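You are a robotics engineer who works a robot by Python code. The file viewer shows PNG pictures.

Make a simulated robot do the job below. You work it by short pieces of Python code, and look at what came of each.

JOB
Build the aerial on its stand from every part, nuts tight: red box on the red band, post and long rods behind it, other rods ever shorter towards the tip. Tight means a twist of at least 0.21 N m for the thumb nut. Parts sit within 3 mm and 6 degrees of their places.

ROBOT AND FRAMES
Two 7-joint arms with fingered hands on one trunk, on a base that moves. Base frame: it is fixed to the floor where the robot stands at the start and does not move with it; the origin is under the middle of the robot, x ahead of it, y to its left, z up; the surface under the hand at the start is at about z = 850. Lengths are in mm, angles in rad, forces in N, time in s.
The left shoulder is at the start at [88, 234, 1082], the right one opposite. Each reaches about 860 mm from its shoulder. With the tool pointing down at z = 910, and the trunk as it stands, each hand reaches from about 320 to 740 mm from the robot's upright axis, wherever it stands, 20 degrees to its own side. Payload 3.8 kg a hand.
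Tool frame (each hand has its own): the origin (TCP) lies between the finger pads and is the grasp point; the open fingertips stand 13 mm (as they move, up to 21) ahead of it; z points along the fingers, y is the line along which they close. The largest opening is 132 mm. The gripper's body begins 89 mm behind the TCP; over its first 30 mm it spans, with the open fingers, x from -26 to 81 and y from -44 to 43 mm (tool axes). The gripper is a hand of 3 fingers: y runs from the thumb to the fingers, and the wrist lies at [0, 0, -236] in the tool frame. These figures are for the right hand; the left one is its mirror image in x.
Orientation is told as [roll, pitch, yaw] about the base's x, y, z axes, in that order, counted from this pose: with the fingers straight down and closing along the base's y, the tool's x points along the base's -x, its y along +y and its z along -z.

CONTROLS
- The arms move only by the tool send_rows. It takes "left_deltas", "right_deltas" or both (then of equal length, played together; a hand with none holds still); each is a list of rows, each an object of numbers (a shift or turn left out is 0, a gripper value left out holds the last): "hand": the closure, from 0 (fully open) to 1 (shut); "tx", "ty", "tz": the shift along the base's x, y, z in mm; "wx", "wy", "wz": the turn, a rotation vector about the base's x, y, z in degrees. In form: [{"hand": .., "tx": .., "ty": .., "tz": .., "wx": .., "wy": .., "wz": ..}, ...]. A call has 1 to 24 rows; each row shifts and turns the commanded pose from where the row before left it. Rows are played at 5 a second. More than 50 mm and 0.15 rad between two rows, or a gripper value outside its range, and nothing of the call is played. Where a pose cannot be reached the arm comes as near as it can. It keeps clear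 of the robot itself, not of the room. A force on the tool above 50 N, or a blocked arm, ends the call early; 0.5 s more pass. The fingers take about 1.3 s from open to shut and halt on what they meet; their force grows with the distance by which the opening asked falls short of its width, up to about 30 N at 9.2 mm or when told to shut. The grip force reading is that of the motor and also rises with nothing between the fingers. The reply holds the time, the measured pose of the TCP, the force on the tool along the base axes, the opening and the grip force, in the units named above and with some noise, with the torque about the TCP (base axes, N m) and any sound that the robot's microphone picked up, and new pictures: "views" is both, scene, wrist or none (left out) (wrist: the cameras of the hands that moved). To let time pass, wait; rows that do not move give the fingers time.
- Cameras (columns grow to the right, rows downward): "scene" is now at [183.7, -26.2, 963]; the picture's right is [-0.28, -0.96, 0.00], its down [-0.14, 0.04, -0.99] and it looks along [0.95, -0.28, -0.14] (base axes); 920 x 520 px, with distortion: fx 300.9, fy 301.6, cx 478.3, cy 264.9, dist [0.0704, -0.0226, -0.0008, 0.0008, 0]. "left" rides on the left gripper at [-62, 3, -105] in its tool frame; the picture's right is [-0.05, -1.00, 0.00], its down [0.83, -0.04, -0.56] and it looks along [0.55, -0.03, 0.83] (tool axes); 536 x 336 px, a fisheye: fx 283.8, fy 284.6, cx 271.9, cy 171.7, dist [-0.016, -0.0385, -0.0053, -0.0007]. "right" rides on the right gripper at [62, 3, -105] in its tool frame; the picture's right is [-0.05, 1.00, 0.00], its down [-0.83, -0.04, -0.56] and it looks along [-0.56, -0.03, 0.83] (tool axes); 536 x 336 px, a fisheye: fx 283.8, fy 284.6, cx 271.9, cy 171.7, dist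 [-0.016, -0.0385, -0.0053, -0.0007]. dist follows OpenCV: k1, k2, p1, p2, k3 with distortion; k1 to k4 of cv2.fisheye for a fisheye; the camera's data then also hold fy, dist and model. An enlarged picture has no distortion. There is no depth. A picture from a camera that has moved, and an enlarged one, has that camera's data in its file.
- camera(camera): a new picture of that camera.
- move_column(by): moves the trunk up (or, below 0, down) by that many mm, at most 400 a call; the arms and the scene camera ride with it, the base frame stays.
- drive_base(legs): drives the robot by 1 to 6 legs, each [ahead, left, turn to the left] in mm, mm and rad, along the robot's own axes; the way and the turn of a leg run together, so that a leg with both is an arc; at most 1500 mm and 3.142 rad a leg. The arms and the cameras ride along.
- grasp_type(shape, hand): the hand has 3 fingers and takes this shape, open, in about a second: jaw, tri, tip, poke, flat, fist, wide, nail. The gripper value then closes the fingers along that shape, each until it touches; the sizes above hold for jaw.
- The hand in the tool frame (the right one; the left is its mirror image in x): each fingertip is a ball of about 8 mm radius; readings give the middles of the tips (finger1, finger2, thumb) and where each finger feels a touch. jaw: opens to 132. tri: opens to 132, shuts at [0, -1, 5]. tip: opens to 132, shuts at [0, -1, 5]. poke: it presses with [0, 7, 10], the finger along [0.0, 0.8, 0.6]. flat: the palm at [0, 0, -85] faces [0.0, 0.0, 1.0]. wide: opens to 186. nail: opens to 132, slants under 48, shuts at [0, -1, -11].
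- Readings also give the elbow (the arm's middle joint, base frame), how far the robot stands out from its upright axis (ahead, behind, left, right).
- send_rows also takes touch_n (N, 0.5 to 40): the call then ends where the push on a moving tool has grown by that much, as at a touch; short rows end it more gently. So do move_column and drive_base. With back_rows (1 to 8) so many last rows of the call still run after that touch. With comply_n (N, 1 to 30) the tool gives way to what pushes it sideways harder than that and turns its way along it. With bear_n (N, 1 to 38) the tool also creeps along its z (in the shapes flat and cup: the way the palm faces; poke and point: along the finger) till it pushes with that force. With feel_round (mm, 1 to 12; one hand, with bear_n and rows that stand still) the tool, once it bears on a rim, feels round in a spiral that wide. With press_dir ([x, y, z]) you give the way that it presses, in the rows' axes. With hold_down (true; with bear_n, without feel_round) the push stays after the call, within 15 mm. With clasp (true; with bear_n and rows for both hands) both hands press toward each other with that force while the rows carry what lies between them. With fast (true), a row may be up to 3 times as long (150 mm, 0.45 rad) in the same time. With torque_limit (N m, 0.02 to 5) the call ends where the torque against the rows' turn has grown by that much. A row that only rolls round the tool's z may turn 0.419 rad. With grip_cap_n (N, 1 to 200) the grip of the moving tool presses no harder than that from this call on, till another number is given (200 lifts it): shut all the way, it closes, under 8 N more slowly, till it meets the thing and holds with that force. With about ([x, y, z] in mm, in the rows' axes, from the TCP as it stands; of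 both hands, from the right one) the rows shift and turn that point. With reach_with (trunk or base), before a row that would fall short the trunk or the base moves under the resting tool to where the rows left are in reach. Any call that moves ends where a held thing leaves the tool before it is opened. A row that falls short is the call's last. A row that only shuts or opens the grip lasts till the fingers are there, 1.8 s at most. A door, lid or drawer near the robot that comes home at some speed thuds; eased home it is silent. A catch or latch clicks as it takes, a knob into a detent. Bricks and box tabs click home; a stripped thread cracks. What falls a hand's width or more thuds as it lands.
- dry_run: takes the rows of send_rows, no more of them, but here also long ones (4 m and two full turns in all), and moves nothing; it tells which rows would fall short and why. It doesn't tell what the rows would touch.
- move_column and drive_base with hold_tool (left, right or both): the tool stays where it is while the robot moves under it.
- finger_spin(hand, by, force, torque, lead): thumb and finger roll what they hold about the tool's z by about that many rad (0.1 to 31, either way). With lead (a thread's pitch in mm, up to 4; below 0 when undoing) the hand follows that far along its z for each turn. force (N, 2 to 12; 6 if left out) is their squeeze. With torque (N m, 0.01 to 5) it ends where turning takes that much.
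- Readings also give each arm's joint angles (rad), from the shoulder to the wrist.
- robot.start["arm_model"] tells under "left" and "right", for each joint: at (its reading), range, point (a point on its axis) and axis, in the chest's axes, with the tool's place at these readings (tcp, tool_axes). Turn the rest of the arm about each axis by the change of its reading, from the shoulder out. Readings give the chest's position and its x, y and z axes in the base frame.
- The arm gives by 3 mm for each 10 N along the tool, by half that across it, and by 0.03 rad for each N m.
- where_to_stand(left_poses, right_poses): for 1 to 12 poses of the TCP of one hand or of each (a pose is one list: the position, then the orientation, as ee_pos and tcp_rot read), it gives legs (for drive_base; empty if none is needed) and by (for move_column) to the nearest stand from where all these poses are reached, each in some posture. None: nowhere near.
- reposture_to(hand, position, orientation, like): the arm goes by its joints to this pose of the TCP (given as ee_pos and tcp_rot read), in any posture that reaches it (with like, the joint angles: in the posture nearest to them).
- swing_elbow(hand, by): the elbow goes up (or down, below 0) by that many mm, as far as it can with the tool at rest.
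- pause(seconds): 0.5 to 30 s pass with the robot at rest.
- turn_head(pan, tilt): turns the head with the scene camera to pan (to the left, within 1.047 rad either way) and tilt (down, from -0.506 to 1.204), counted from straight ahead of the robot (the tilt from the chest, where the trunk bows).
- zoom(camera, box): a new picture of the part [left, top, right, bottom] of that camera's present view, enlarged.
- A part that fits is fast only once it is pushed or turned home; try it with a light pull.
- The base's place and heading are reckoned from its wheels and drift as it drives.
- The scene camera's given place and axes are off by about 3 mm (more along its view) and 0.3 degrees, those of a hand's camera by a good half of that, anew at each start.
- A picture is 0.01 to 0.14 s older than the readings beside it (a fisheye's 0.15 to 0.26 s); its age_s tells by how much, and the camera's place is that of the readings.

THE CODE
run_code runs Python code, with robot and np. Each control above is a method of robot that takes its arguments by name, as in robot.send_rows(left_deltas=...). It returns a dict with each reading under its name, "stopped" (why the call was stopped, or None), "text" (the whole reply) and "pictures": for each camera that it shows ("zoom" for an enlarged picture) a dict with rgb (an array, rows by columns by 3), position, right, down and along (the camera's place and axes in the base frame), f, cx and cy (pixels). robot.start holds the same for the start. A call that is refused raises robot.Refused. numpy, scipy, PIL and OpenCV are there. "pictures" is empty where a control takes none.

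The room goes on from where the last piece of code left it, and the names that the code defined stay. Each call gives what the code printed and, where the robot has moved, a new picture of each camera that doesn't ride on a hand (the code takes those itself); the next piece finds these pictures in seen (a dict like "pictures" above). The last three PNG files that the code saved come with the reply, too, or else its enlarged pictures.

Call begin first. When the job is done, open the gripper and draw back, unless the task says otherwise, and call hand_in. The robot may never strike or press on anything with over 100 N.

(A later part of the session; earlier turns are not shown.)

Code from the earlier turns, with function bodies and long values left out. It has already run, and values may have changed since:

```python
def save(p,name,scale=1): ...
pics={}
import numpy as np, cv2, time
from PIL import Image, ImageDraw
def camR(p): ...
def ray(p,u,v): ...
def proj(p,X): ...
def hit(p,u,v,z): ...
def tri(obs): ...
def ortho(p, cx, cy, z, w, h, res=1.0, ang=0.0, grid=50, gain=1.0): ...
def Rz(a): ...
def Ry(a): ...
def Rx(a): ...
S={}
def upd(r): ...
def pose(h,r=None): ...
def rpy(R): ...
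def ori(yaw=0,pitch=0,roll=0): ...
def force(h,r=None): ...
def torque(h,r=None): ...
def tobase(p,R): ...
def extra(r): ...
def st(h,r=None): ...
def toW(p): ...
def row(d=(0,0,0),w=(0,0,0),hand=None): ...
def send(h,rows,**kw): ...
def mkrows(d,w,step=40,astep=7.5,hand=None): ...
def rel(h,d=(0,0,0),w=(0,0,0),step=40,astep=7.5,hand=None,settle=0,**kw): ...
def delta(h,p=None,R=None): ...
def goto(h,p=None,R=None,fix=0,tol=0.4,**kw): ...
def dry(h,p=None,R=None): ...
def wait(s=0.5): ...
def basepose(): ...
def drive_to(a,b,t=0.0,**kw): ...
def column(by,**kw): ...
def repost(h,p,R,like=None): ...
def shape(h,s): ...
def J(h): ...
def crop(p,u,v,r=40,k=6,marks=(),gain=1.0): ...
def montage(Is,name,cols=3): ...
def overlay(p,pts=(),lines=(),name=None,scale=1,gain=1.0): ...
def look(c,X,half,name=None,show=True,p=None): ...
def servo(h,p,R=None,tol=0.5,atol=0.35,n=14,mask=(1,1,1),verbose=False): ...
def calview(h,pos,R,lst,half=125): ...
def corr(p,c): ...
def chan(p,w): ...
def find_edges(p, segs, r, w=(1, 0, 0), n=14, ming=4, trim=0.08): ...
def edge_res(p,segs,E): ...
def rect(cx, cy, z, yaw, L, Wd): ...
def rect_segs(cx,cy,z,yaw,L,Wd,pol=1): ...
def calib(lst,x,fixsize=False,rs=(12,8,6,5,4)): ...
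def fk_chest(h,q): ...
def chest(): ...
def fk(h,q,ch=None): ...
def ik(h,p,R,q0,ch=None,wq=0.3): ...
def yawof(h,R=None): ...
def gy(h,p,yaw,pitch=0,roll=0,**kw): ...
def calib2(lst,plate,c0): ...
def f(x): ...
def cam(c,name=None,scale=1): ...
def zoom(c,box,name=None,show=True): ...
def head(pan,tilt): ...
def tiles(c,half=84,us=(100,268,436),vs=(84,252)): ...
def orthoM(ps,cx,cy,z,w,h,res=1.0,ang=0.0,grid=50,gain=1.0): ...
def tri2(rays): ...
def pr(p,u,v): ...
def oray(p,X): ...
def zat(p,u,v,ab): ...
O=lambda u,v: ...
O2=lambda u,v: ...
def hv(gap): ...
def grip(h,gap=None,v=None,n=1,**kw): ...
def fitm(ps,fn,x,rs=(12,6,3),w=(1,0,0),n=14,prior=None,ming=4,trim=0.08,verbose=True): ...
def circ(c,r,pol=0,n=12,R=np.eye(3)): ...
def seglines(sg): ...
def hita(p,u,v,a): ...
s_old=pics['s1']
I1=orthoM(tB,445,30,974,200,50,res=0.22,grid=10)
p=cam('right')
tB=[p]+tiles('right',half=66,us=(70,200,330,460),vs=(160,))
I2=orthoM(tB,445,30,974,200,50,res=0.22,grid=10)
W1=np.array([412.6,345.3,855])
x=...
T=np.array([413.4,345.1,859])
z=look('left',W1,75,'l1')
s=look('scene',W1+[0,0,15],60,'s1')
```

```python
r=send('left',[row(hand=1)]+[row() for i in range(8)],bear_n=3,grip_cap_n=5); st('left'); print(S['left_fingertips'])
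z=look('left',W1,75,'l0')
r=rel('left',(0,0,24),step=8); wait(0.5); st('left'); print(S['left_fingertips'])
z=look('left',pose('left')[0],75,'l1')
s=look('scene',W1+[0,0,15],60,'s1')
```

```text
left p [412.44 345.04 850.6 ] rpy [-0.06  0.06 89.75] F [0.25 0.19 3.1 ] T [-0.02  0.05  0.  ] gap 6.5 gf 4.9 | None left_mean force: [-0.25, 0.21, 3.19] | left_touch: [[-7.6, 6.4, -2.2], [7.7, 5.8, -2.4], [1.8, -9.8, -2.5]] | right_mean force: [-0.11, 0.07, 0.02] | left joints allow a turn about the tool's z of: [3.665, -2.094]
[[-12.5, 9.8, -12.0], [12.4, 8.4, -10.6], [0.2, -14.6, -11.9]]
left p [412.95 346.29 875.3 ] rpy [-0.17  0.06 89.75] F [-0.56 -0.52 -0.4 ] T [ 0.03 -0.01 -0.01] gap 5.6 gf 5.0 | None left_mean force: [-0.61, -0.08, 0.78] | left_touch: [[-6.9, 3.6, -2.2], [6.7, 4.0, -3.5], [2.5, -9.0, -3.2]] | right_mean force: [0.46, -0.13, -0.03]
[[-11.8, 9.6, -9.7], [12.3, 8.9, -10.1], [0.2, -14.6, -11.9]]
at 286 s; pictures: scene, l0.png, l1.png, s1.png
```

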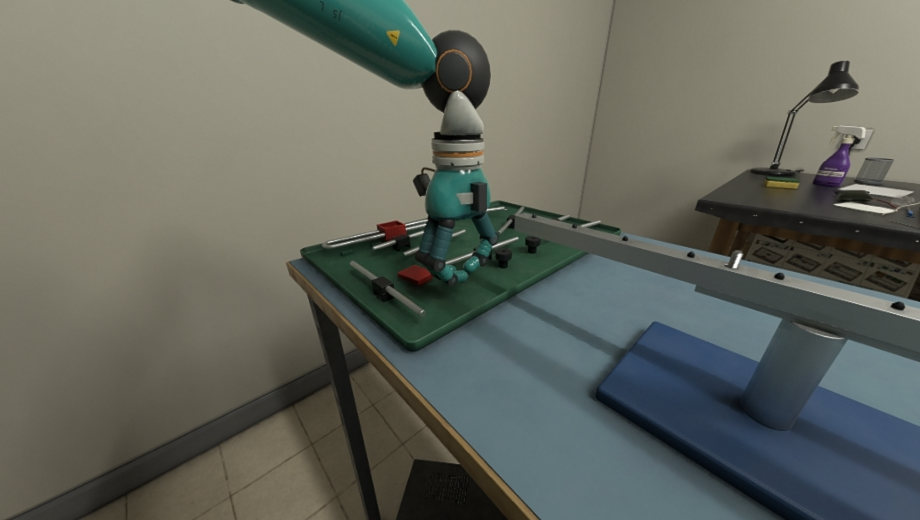

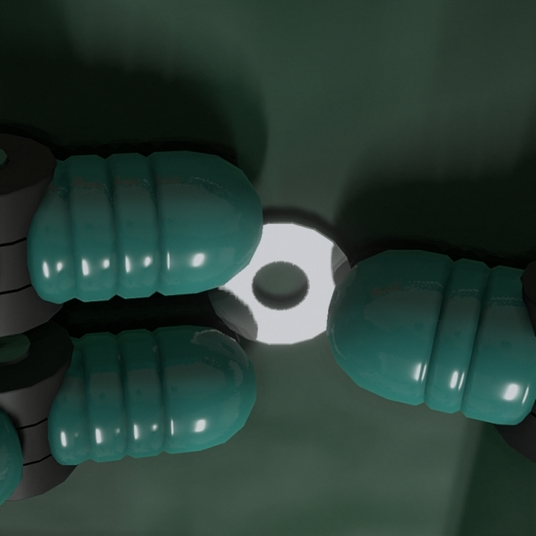

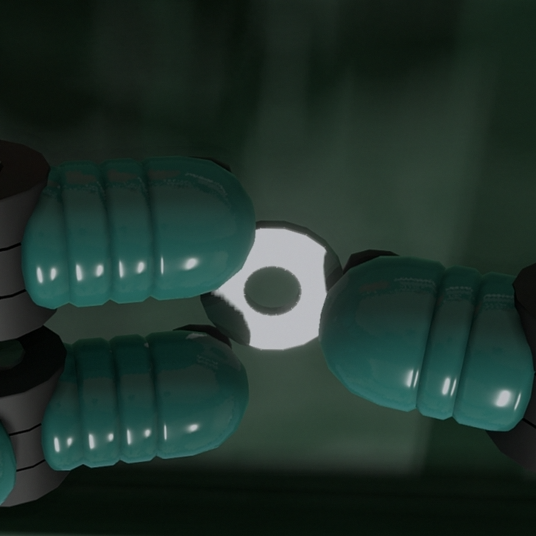

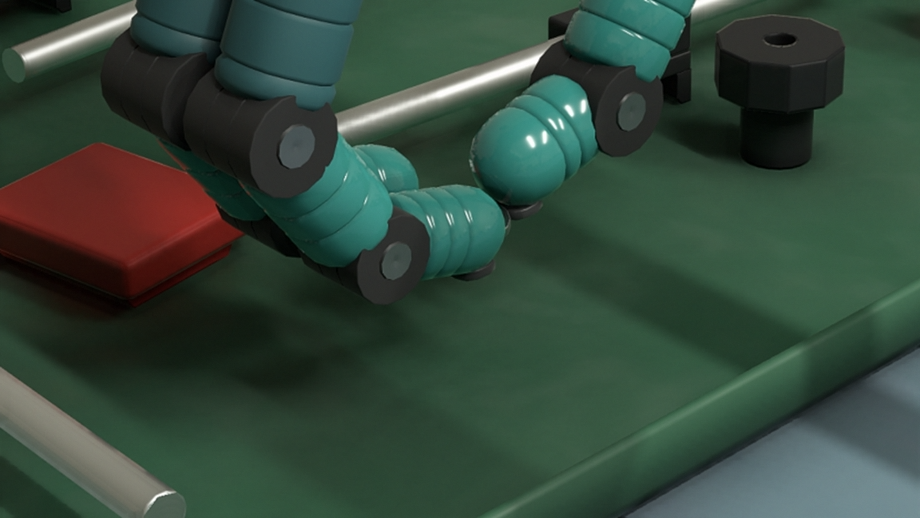

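```python
def intool(h,X,p=None):
    P,R=p['tool'] if p is not None else pose(h); return R.T@(np.array(X)-P)
def hit_tool(p,u,v,zt):
    P,R=p['tool']; o=R.T@(p['position']-P); d=R.T@ray(p,u,v); return o+d*(zt-o[2])/d[2]
z=pics['l1']; w_t=hit_tool(z,272,290,-4.0); print(w_t)
SR=np.array([444.6,-20.2,985.7]); SL=np.array([444.9,79.8,985.7])
gy('left',[415,345,1030],90,step=25)
T=SR+[0,0,7]-ori(90)@np.array([w_t[0],w_t[1],0])
gy('left',T+[0,0,35],90,step=30); head(-0.1,0.1); goto('left',T,ori(90),step=8); servo('left',T,ori(90),tol=0.8,verbose=True); wait(0.5); st('left')
z=look('left',SR+[0,0,5],60,'l1')
s=look('scene',SR+[0,0,5],50,'s1')
overlay(z,pts=[SR],name='l1')
```

```text
[-0.1  -0.55 -4.  ]
servo 12 [0.52 0.48 0.2 ] [-0.17 -0.17 -0.16]
left p [443.54 -20.78 992.5 ] rpy [ 0.17 -0.17 90.04] F [ 0.29 -0.53  0.7 ] T [ 0.01  0.03 -0.03] gap 5.6 gf 5.0 | None left_mean force: [0.02, 0.41, -0.36] | left_touch: [[-7.1, 4.1, -4.1], [6.8, 4.2, -4.3], [-0.2, -8.9, -3.8]] | right_mean force: [-0.32, -0.32, 0.02]
at 302 s; pictures: scene, s1.png, l1.png
```

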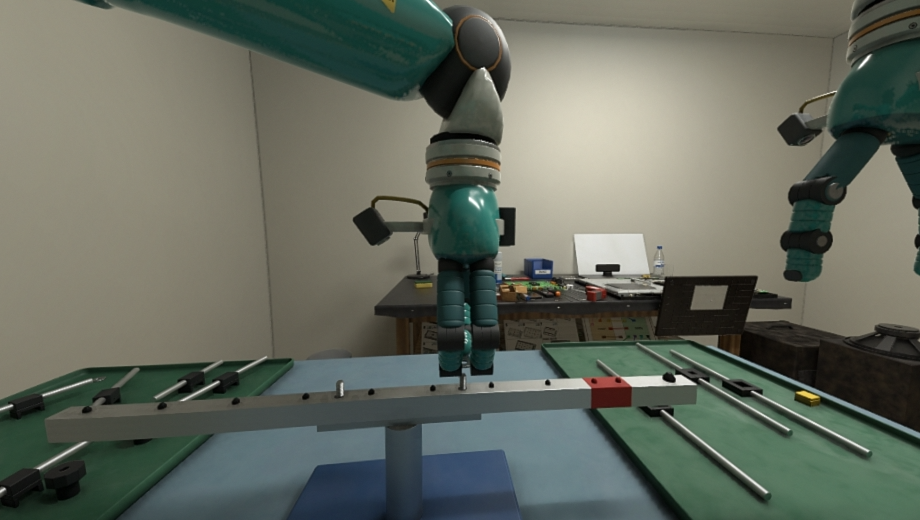

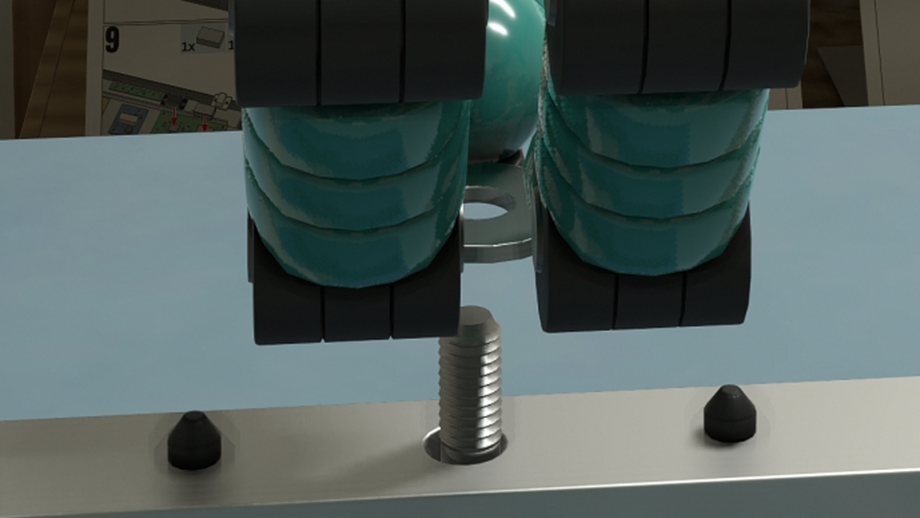

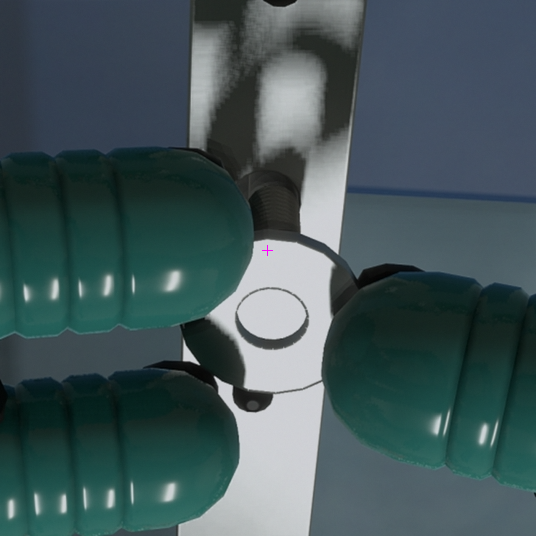

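```python
s=pics['s1'];z=pics['l1']
a=hita(s,483,206,444.6);b=hita(s,475,315,444.6); print(a,b,a-b)
print(hit(z,272,318,996.5),hit(z,275,220,980),hit(z,274,198,973.7))
T=pose('left')[0]+[0.8,0.0,-6]
servo('left',T,ori(90),tol=0.5,verbose=True); wait(0.5); st('left')
z=look('left',SR+[0,0,5],60,'l1')
s=look('scene',SR+[0,0,5],50,'s1')
```

```text
[444.6  -22.39 995.93] [444.6  -21.6  985.39] [ 0.   -0.79 10.54]
[445.14 -21.84 996.5 ] [445.43 -19.46 980.  ] [445.4  -19.88 973.7 ]
servo 13 [-0.53  0.17 -0.7 ] [ 0.06  0.11 -0.1 ]
left p [444.93 -20.82 987.2 ] rpy [ 0.    0.06 90.1 ] F [-0.48  0.15  0.5 ] T [-0.01  0.04 -0.01] gap 5.5 gf 5.0 | None left_mean force: [0.28, -0.13, 0.11] | left_touch: [[-7.8, 3.7, -3.5], [7.0, 3.4, -3.8], [0.2, -9.8, -3.9]] | right_mean force: [-0.05, -0.17, -0.42]
at 311 s; pictures: scene, l1.png, s1.png
```

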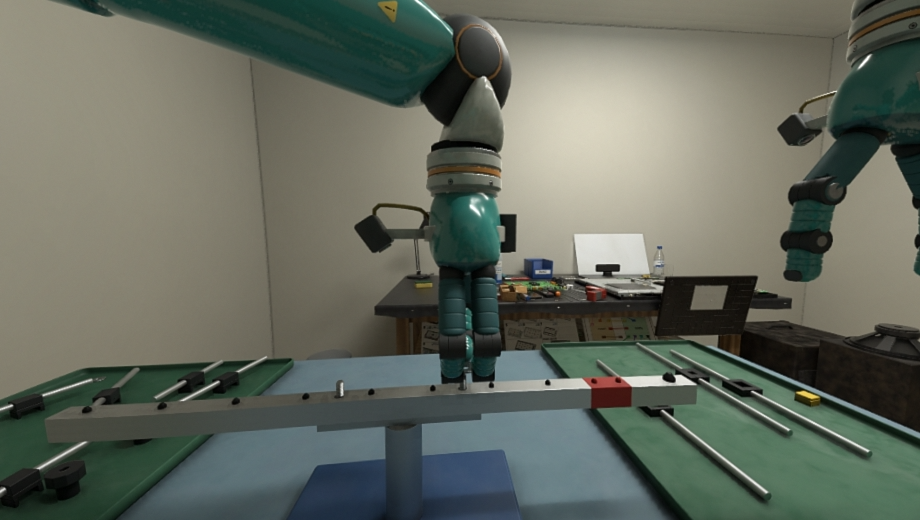

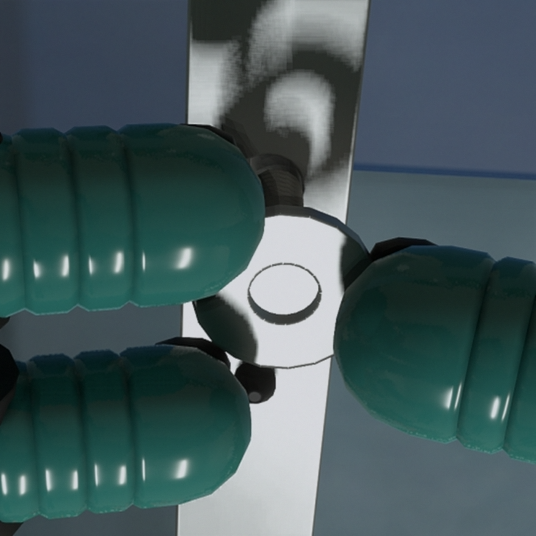

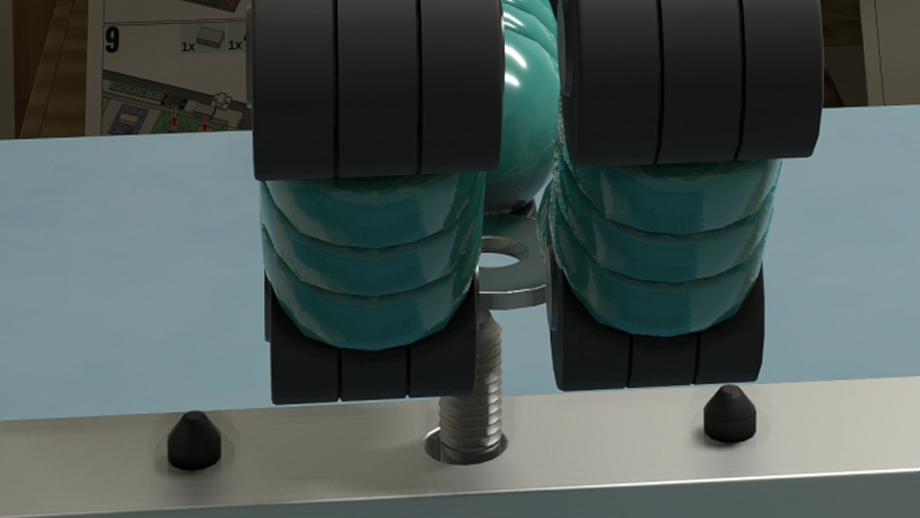

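```python
s=pics['s1'];z=pics['l1']
a=hita(s,496,255,444.6);b=hita(s,475,315,444.6); print(a-b)
print(hit(z,284,293,991.2)-hit(z,277,178,973.7))
rel('left',(-1.0,1.8,0),step=0.7,settle=2); wait(0.5); st('left')
z=look('left',SR+[0,0,5],60,'l1')
s=look('scene',SR+[0,0,5],50,'s1')
```

```text
[ 0.   -1.98  5.74]
[ 0.77 -3.8  17.5 ]
left p [445.05 -20.25 987.3 ] rpy [-0.11  0.06 90.1 ] F [ 0.17 -0.47 -0.4 ] T [0.02 0.03 0.  ] gap 5.6 gf 5.1 | None left_mean force: [-0.18, 0.17, 0.04] | left_touch: [[-6.9, 4.4, -3.9], [7.0, 4.7, -3.9], [0.0, -9.4, -4.6]] | right_mean force: [-0.07, 0.24, 0.54]
at 312 s; pictures: scene, l1.png, s1.png
```

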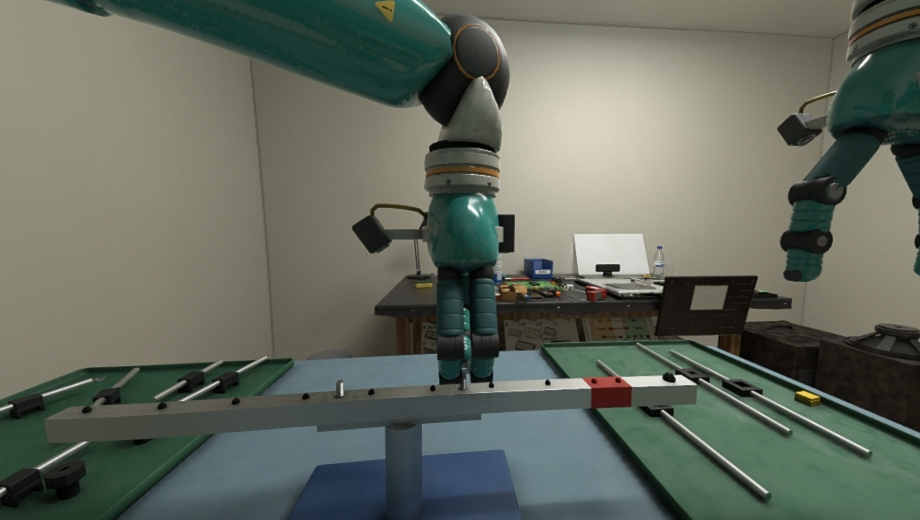

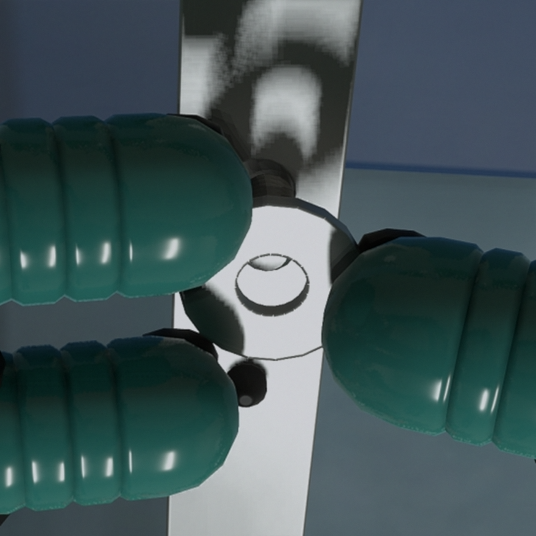

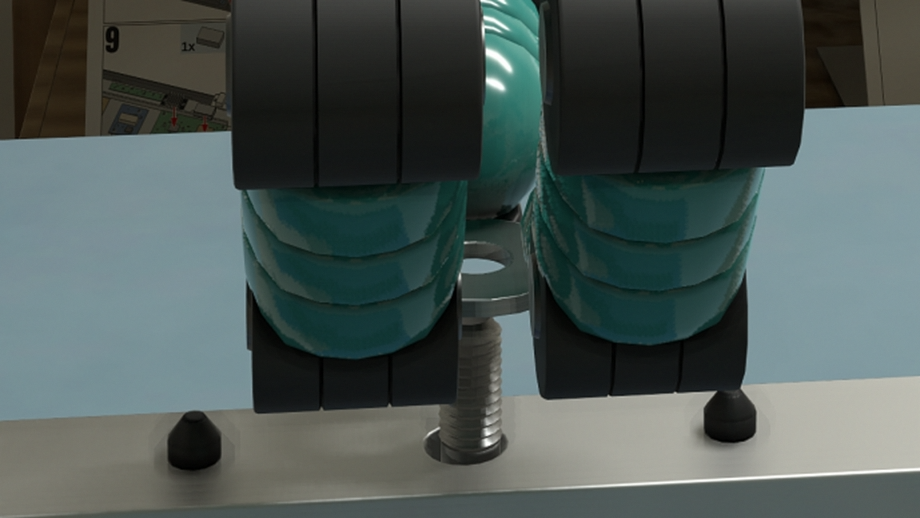

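```python
rel('left',(0,0.3,-5),step=1,settle=2,touch_n=2.5); st('left')
z=look('left',SR+[0,0,0],60,'l1')
s=look('scene',SR+[0,0,5],50,'s1')
```

```text
left p [443.78 -18.47 980.9 ] rpy [-0.11  0.06 90.1 ] F [ 1.31 -1.02 -0.2 ] T [-0.02 -0.02  0.  ] gap 5.6 gf 4.7 | None left_mean force: [0.05, -0.94, -0.13] | left_touch: [[-7.5, 3.6, -4.0], [6.6, 4.4, -4.1], [0.5, -10.3, -4.0]] | right_mean force: [0.2, -0.19, 0.1] | left joints allow a turn about the tool's z of: [4.363, -1.745]
at 314 s; pictures: scene, l1.png, s1.png
```

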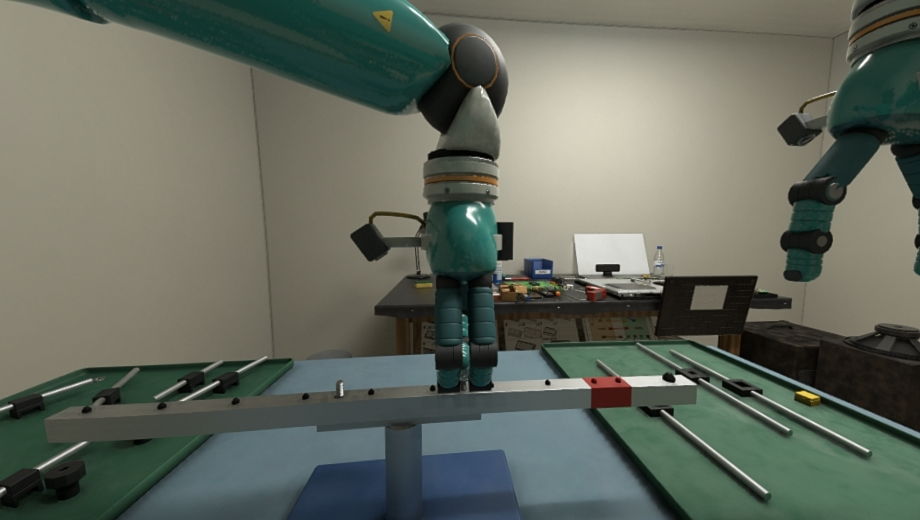

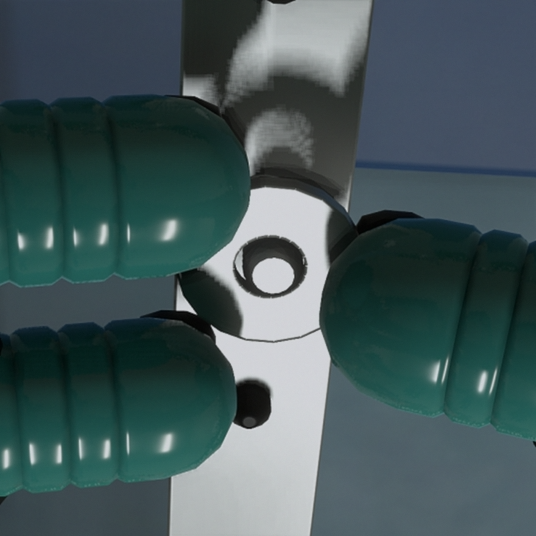

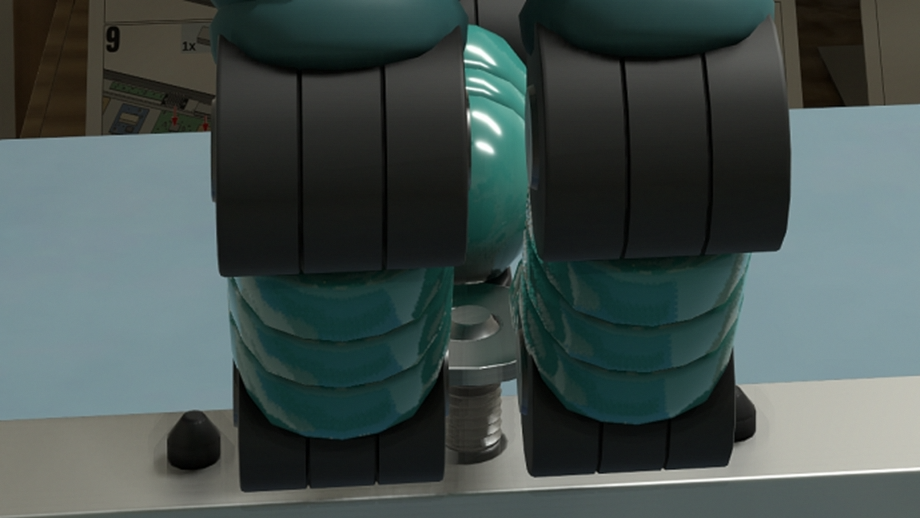

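```python
rel('left',(0,-0.7,-6),step=1,settle=2,touch_n=2.5); st('left')
grip('left',24,n=3); st('left')
rel('left',(0,0,40),step=8); wait(0.5)
z=look('left',SR+[0,0,-8],60,'l1')
s=look('scene',SR+[0,0,0],50,'s1')
```

```text
left p [443.9  -20.02 975.9 ] rpy [ 0.    0.06 90.1 ] F [-0.55 -0.83  0.7 ] T [-0.01 -0.01 -0.02] gap 5.6 gf 4.5 | None left_mean force: [-0.77, 0.26, 0.04] | left_touch: [[-7.5, 3.6, -3.9], [7.2, 3.5, -4.5], [-0.8, -10.1, -4.4]] | right_mean force: [0.02, -0.29, -0.12] | left joints allow a turn about the tool's z of: [4.363, -1.745]
left p [443.81 -20.05 976.1 ] rpy [ 0.    0.06 90.1 ] F [0.47 0.17 0.6 ] T [ 0.   -0.03 -0.02] gap 23.1 gf 0.0 | None left_mean force: [-0.12, -0.11, 0.04] | right_mean force: [0.04, -0.14, 0.09] | left joints allow a turn about the tool's z of: [4.363, -1.745]
at 320 s; pictures: scene, l1.png, s1.png
```

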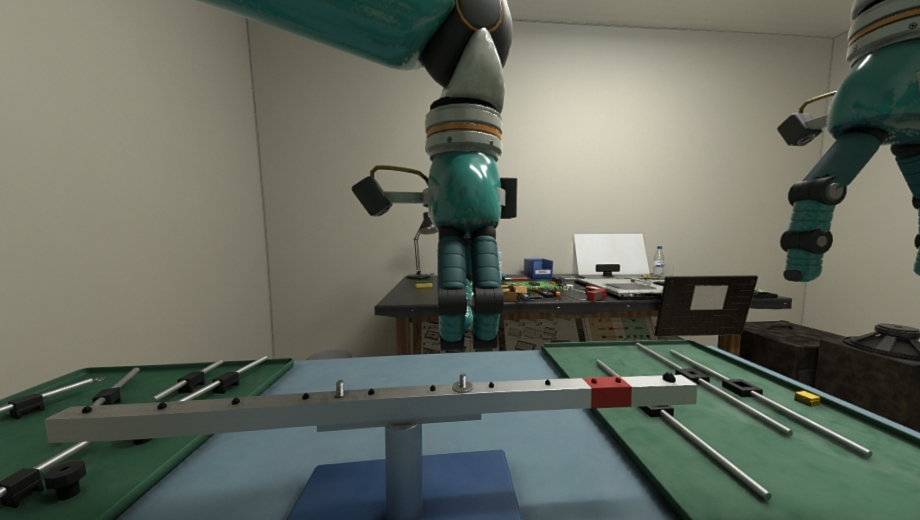

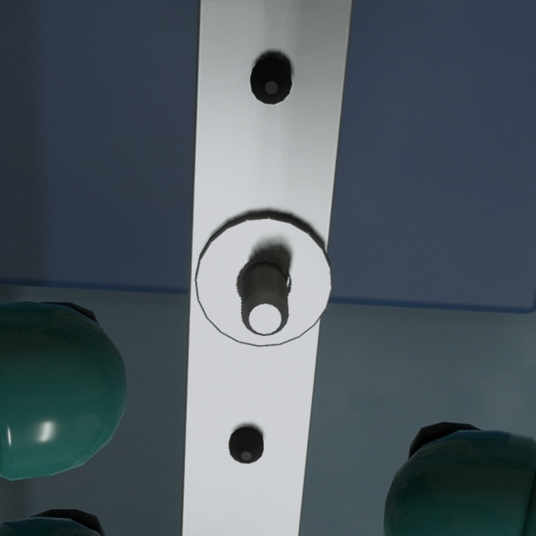

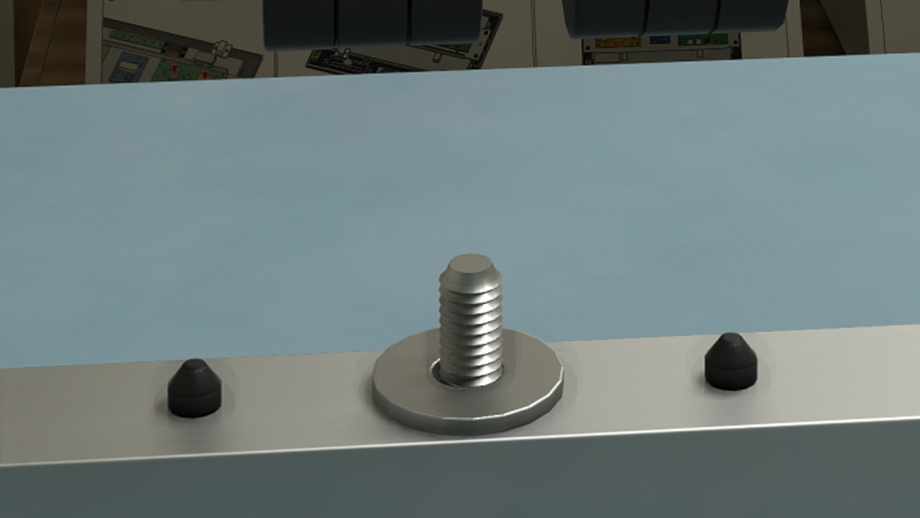

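```python
gy('left',[440,0,1060],90)
gy('left',[330,400,1020],45)
print(dry('left',[230,420,1000],ori(80,25))[:200])
gy('left',[230,420,1000],80,25); wait(1); st('left')
p=cam('left','l0',2)
print(p['position'],p['along'])
pts=[[a,0,z] for a in(0,100,200,273) for z in(500,700,850,1000)]
overlay(p,pts=pts,name='l0',scale=2,gain=1.3)
print(robot.where_to_stand(left_poses=[tobase([780,586,851],ori(0))])['text'])
```

```text
every row is in reach
left fingertips at the last pose, as now bent (base frame): [[349.0, 342.0, 1008.0], [338.0, 323.0, 1018.0], [380.0, 312.0, 1014.0]]
left p [ 232.99  421.34 1003.4 ] rpy [-0.17 24.75 80.24] F [ 0.76 -0.05 -0.4 ] T [0.01 0.   0.02] gap 23.1 gf 0.2 | None left_mean force: [-0.15, -0.17, -0.03] | right_mean force: [0.13, -0.25, 0.22]
[ 246.79  518.02 1071.95] [-0.12 -0.85 -0.52]
legs: [[1050.0, 300.0, 0.0]]
by: 0.0
at 326 s; pictures: scene, l0.png
```

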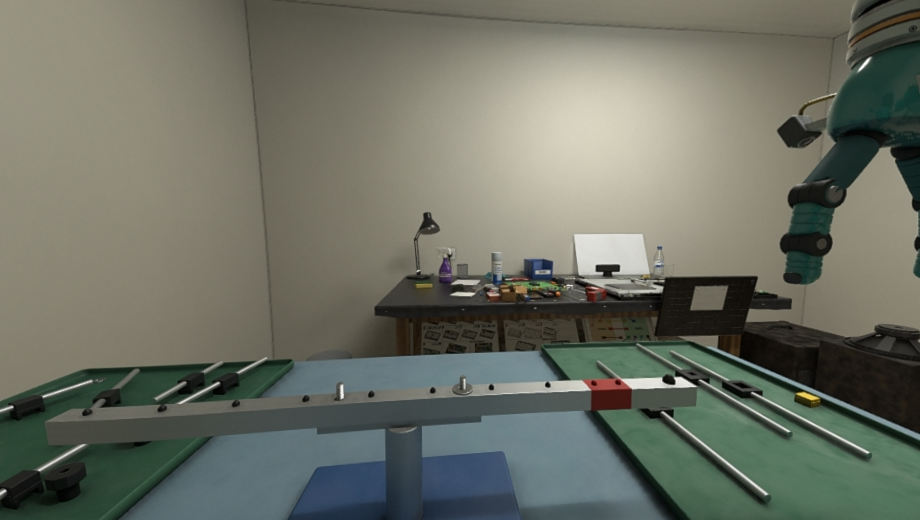

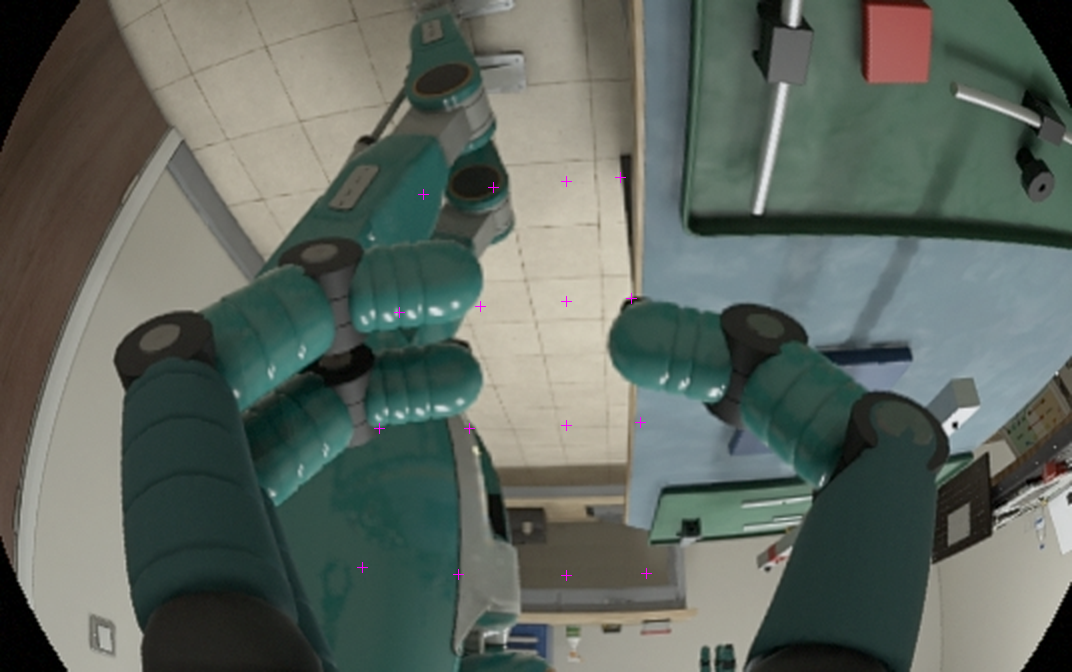

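```python
gy('left',[400,400,1030],90,0)
shape('left','tip'); grip('left',44,grip_cap_n=200)
N1=np.array([513.3,356.3,880.5])
head(0.7,0.45)
gy('left',N1+[1.8,0,100],90); gy('left',N1+[1.8,0,25],90,step=20); wait(0.7); st('left'); print(S['left_fingertips'])
z=look('left',N1,85,'l1')
x=fitm([z],lambda x,p:circ([x[0],x[1],880.5],x[2],pol=-1),[513.3,356.3,3.3],rs=(20,8,3),n=3,w=(.4,.3,.3))
overlay(z,lines=seglines(circ([x[0],x[1],880.5],x[2])+circ([x[0],x[1],880.5],13.6)),name='l1')
```

```text
left p [517.2  353.51 906.2 ] rpy [-0.17  0.17 90.15] F [0.16 0.16 0.3 ] T [-0.01  0.02  0.  ] gap 44.1 gf 0.2 | None left_mean force: [0.15, 0.0, -0.18] | right_mean force: [0.3, -0.4, -0.17]
[[-12.4, 30.1, 5.7], [12.3, 30.1, 5.9], [0.2, -30.7, 4.6]]
fit [514.44 355.83   3.95] res 0.19 n 35
at 336 s; pictures: scene, l1.png
```

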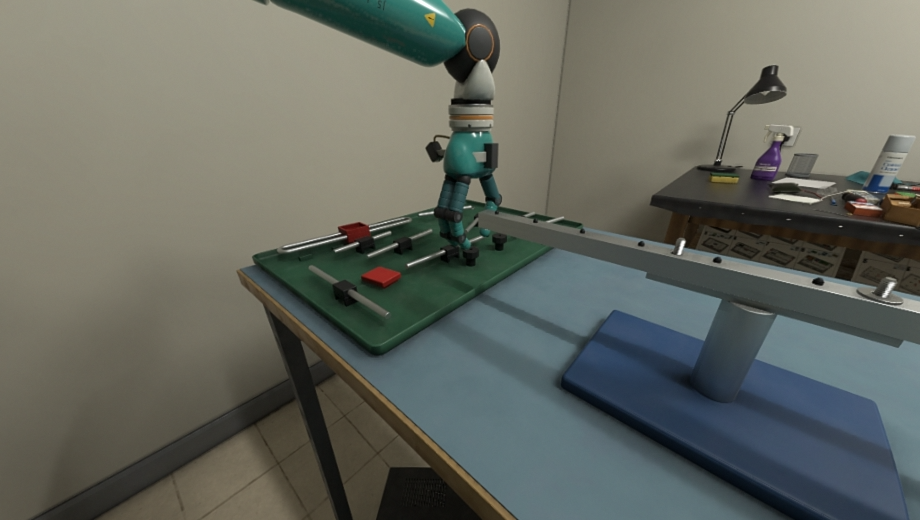

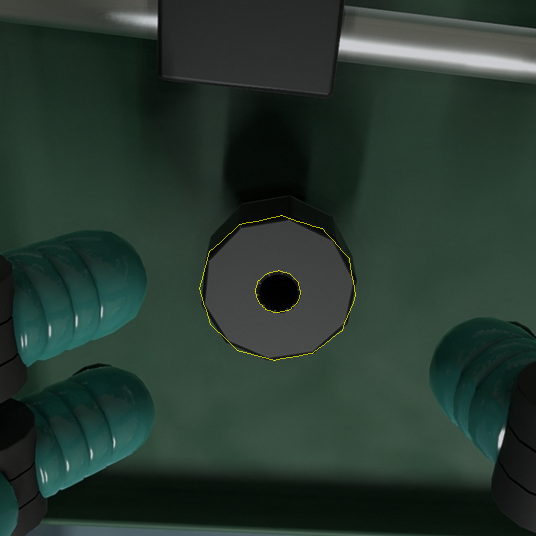

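```python
T=np.array([516.0,355.8,879.8])
goto('left',T+[0,0,8],ori(90),step=6); servo('left',T+[0,0,8],ori(90),tol=0.8)
goto('left',T,None,step=4,touch_n=3); servo('left',T,ori(90),tol=0.8,verbose=True)
grip('left',v=1,n=4,grip_cap_n=12); st('left'); print(S['left_fingertips'])
z0=look('left',pose('left')[0],75,'l0')
rel('left',(0,0,40),step=8); wait(0.5); st('left')
z=look('left',pose('left')[0],75,'l1')
s=look('scene',pose('left')[0]-[0,0,10],40,'s1')
```

```text
servo 13 [-0.37 -1.24  0.5 ] [0.11 0.11 0.02]
left p [516.31 356.91 879.2 ] rpy [-0.11  0.11 89.98] F [-0.37 -0.45 -0.3 ] T [0.01 0.01 0.  ] gap 18.7 gf 12.2 | None left_mean force: [-0.15, 0.01, 0.02] | left_touch: [[-6.2, 11.6, 4.9], [7.7, 11.9, 5.2], [0.4, -12.7, 3.1]] | right_mean force: [-0.02, 0.05, 0.0] | left joints allow a turn about the tool's z of: [3.491, -2.443]
[[-11.3, 15.1, 5.2], [12.3, 15.4, 4.8], [-0.1, -19.3, 4.0]]
left p [515.28 358.03 918.5 ] rpy [-0.11  0.11 89.98] F [ 0.18  0.38 -0.8 ] T [-0.01  0.01  0.02] gap 18.7 gf 12.2 | None left_mean force: [-0.26, -0.16, -0.24] | left_touch: [[-6.8, 11.3, 5.3], [7.3, 12.1, 5.2], [0.2, -12.7, 2.6]] | right_mean force: [0.16, -0.11, 0.31]
at 350 s; pictures: scene, l0.png, l1.png, s1.png
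```

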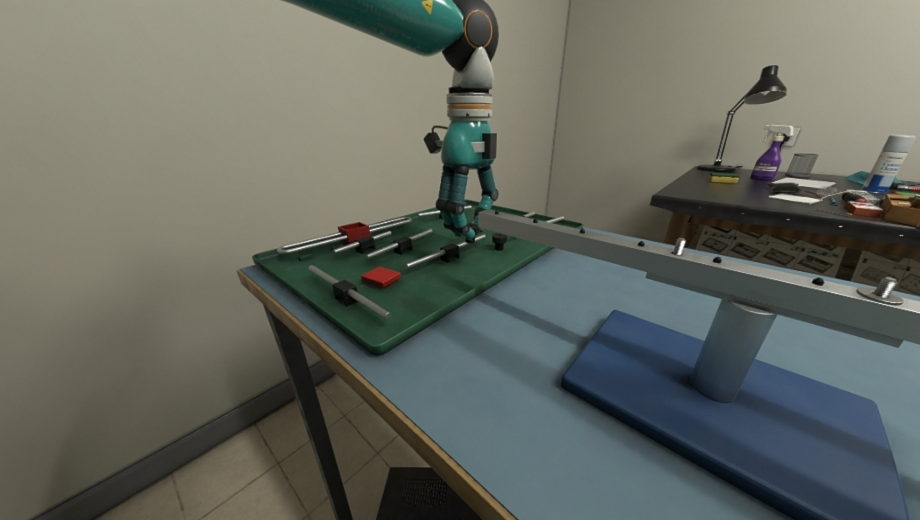

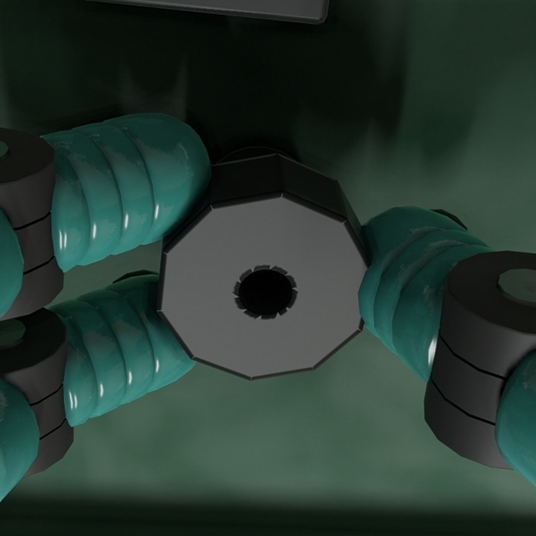

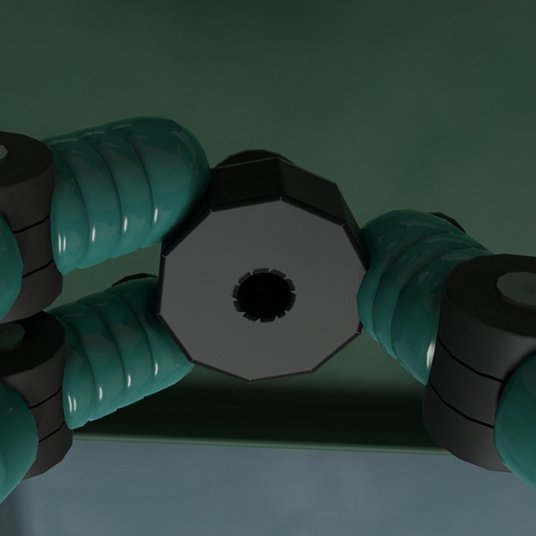

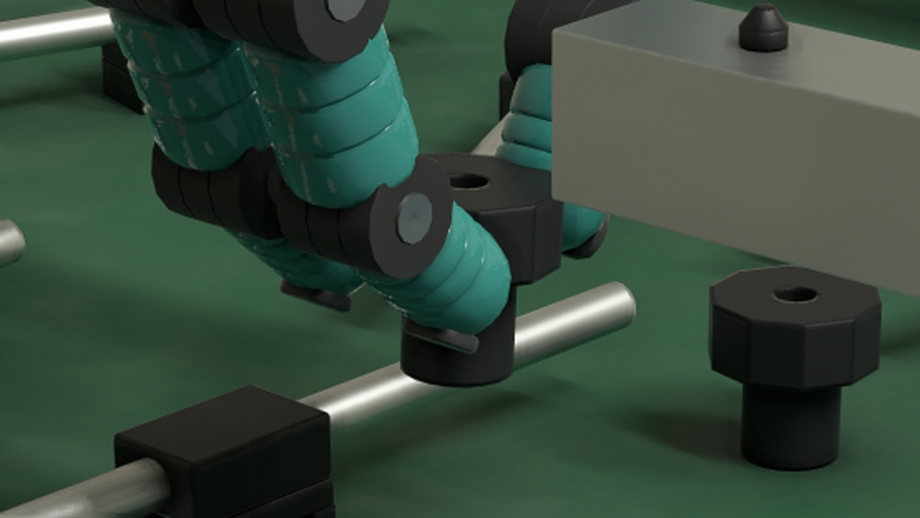

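```python
z=pics['l1']; n_t=hit_tool(z,265,295,-1.3); print(n_t)
gy('left',[515,358,1050],90,step=25)
T=SR+[0,0,31]-ori(90)@np.array([n_t[0],n_t[1],0])
gy('left',T+[0,0,30],90,step=30); head(-0.1,0.3); goto('left',T,ori(90),step=8); servo('left',T,ori(90),tol=0.8,verbose=True)
grip('right',v=0)
print(dry('right',[445,-140,1035],ori(90,-40))[:200])
gy('right',[445,-300,1060],90,-40); gy('right',[445,-140,1035],90,-40,step=25); wait(1); st('right'); st('left')
z=look('right',SR+[0,0,10],42,'r1')
s=look('scene',SR+[0,0,10],60,'s1')
```

```text
[ 2.2   0.24 -1.3 ]
servo 3 [ 0.12 -0.19 -0.5 ] [0.   0.17 0.07]
every row is in reach
right fingertips at the last pose, as now bent (base frame): [[300.0, -261.0, 1023.0], [306.0, -244.0, 1038.0], [443.0, -302.0, 1031.0]]
right p [ 445.26 -139.17 1033.6 ] rpy [ -0.23 -40.16  90.1 ] F [-0.06 -0.13  1.  ] T [-0.02 -0.01  0.02] gap 131.7 gf 0.1 | None left_mean force: [0.15, -0.01, 0.01] | left_touch: [[-7.0, 11.5, 4.4], [7.6, 10.7, 5.0], [0.4, -12.2, 2.8]] | right_mean force: [0.33, -0.18, -0.02]
left p [ 444.47  -18.01 1017.5 ] rpy [-0.17  0.   89.93] F [ 0.29 -0.53  0.  ] T [-0.04  0.02  0.02] gap 19.0 gf 12.1 | None left_mean force: [0.15, -0.01, 0.01] | left_touch: [[-7.0, 11.5, 4.4], [7.6, 10.7, 5.0], [0.4, -12.2, 2.8]] | right_mean force: [0.33, -0.18, -0.02]
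at 365 s; pictures: scene, r1.png, s1.png
```

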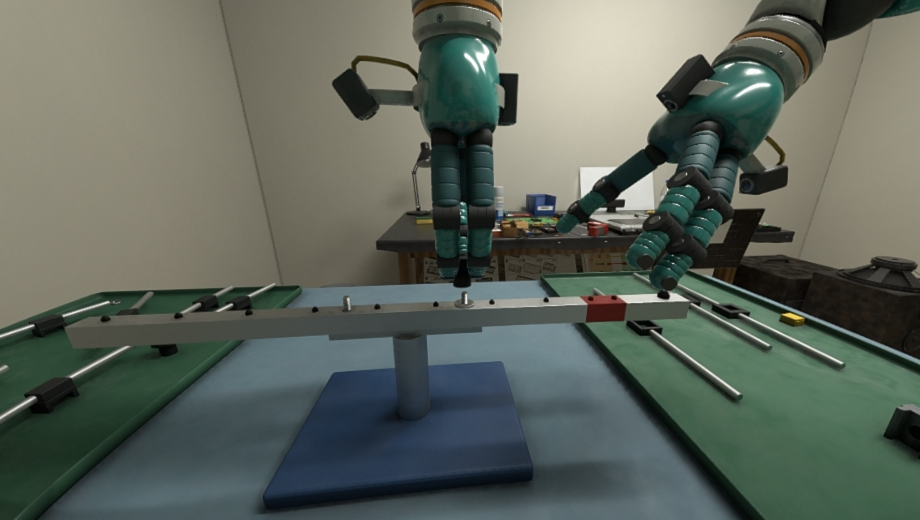

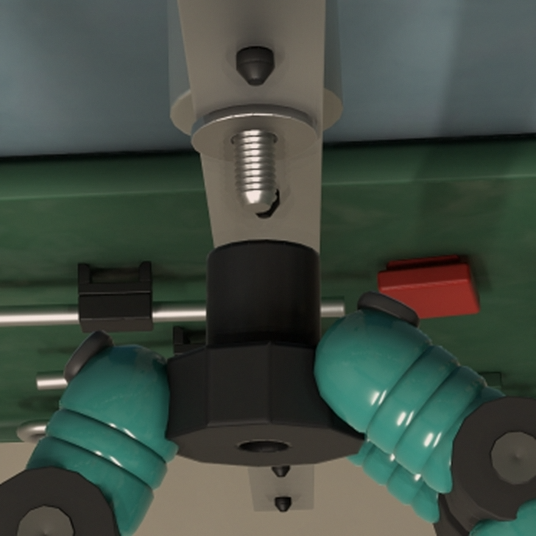

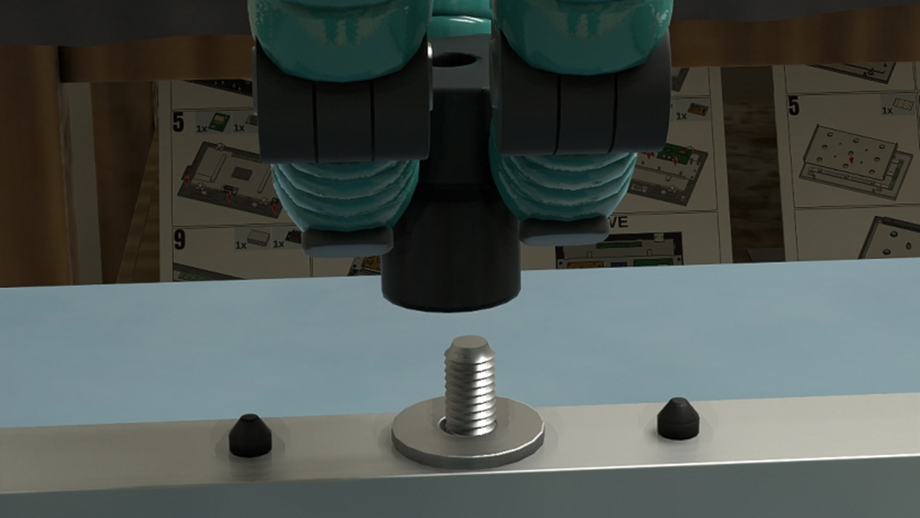

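```python
src=r'''
def hitb(p,u,v,b):
    d=ray(p,u,v); o=np.array(p['position'],float); return o+d*(b-o[1])/d[1]
def side2(X,hs=60,hr=42,name='m',obs='right'):
    z=look(obs,X,hr,'r1',show=False); s=look('scene',X,hs,'s1',show=False)
    M=Image.new('RGB',(920+536,536)); M.paste(Image.fromarray(s['rgb']),(0,0)); M.paste(Image.fromarray(z['rgb']),(920,0)); M.save(name+'.png'); return s,z
'''
open('/workdir/lib12.py','w').write(src); exec(src)
rel('left',(0.3,-2.0,-3.5),w=(0,0,0),step=1,settle=2); wait(0.5); st('left')
s,z=side2(SR+[0,0,10])
```

```text
left p [ 445.14  -20.22 1013.6 ] rpy [-0.17  0.   89.93] F [ 0.77 -0.68 -0.4 ] T [-0.    0.04  0.  ] gap 19.0 gf 12.2 | None left_mean force: [-0.22, -0.46, -0.1] | left_touch: [[-6.6, 11.9, 5.5], [7.9, 11.0, 5.6], [0.7, -11.3, 3.2]] | right_mean force: [0.08, -0.23, 0.07]
at 367 s; pictures: scene, m.png
```

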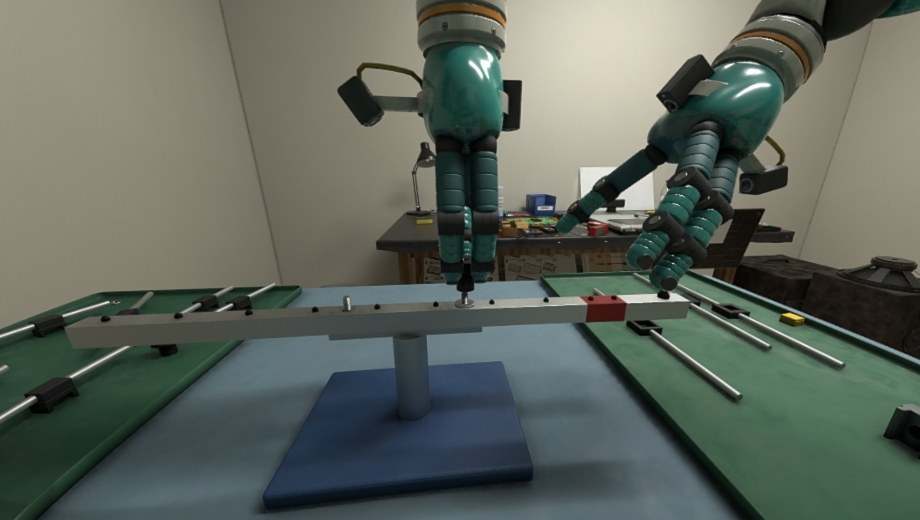

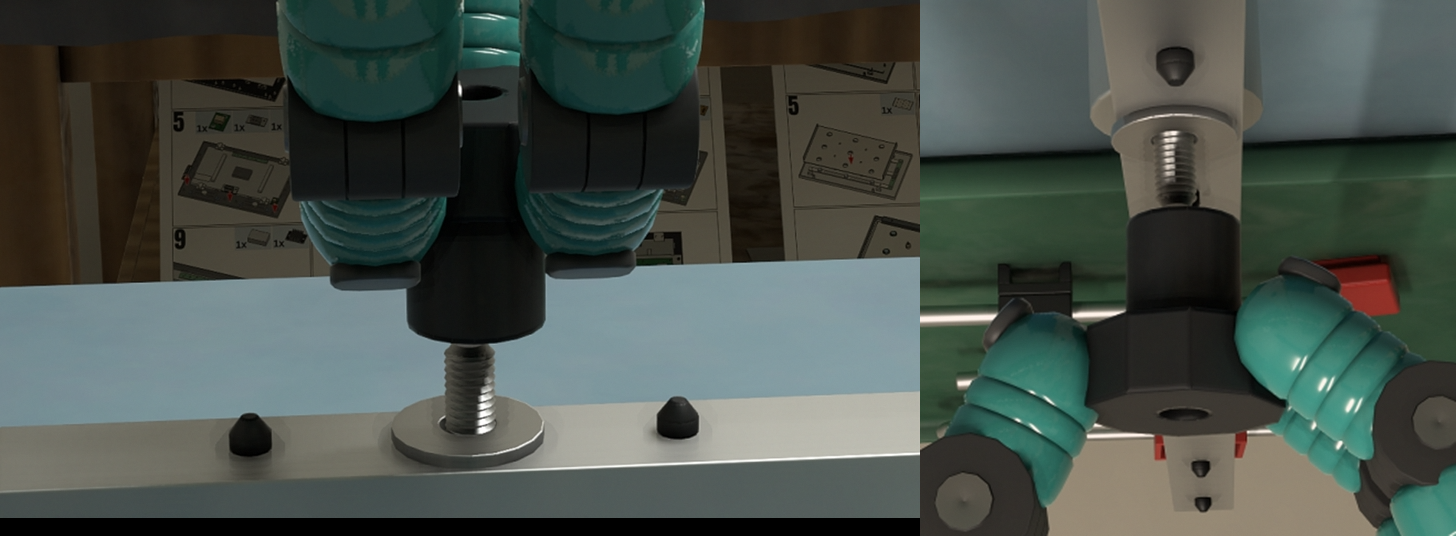

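```python
rel('left',(0.6,0.5,-1),step=1,settle=1)
r=send('left',[row() for i in range(12)],bear_n=3); st('left')
s,z=side2(SR+[0,0,10])
```

```text
left p [ 444.94  -19.65 1003.5 ] rpy [-0.23  0.   89.93] F [-0.08  1.14  3.6 ] T [ 0.01 -0.05  0.01] gap 19.1 gf 12.1 | None left_mean force: [0.37, 0.63, 1.24] | left_touch: [[-6.9, 12.2, 4.3], [7.7, 10.2, 4.9], [-0.6, -12.3, 3.0]] | right_mean force: [0.0, -0.11, -0.14] | left joints allow a turn about the tool's z of: [4.189, -1.745]
at 371 s; pictures: scene, m.png
```

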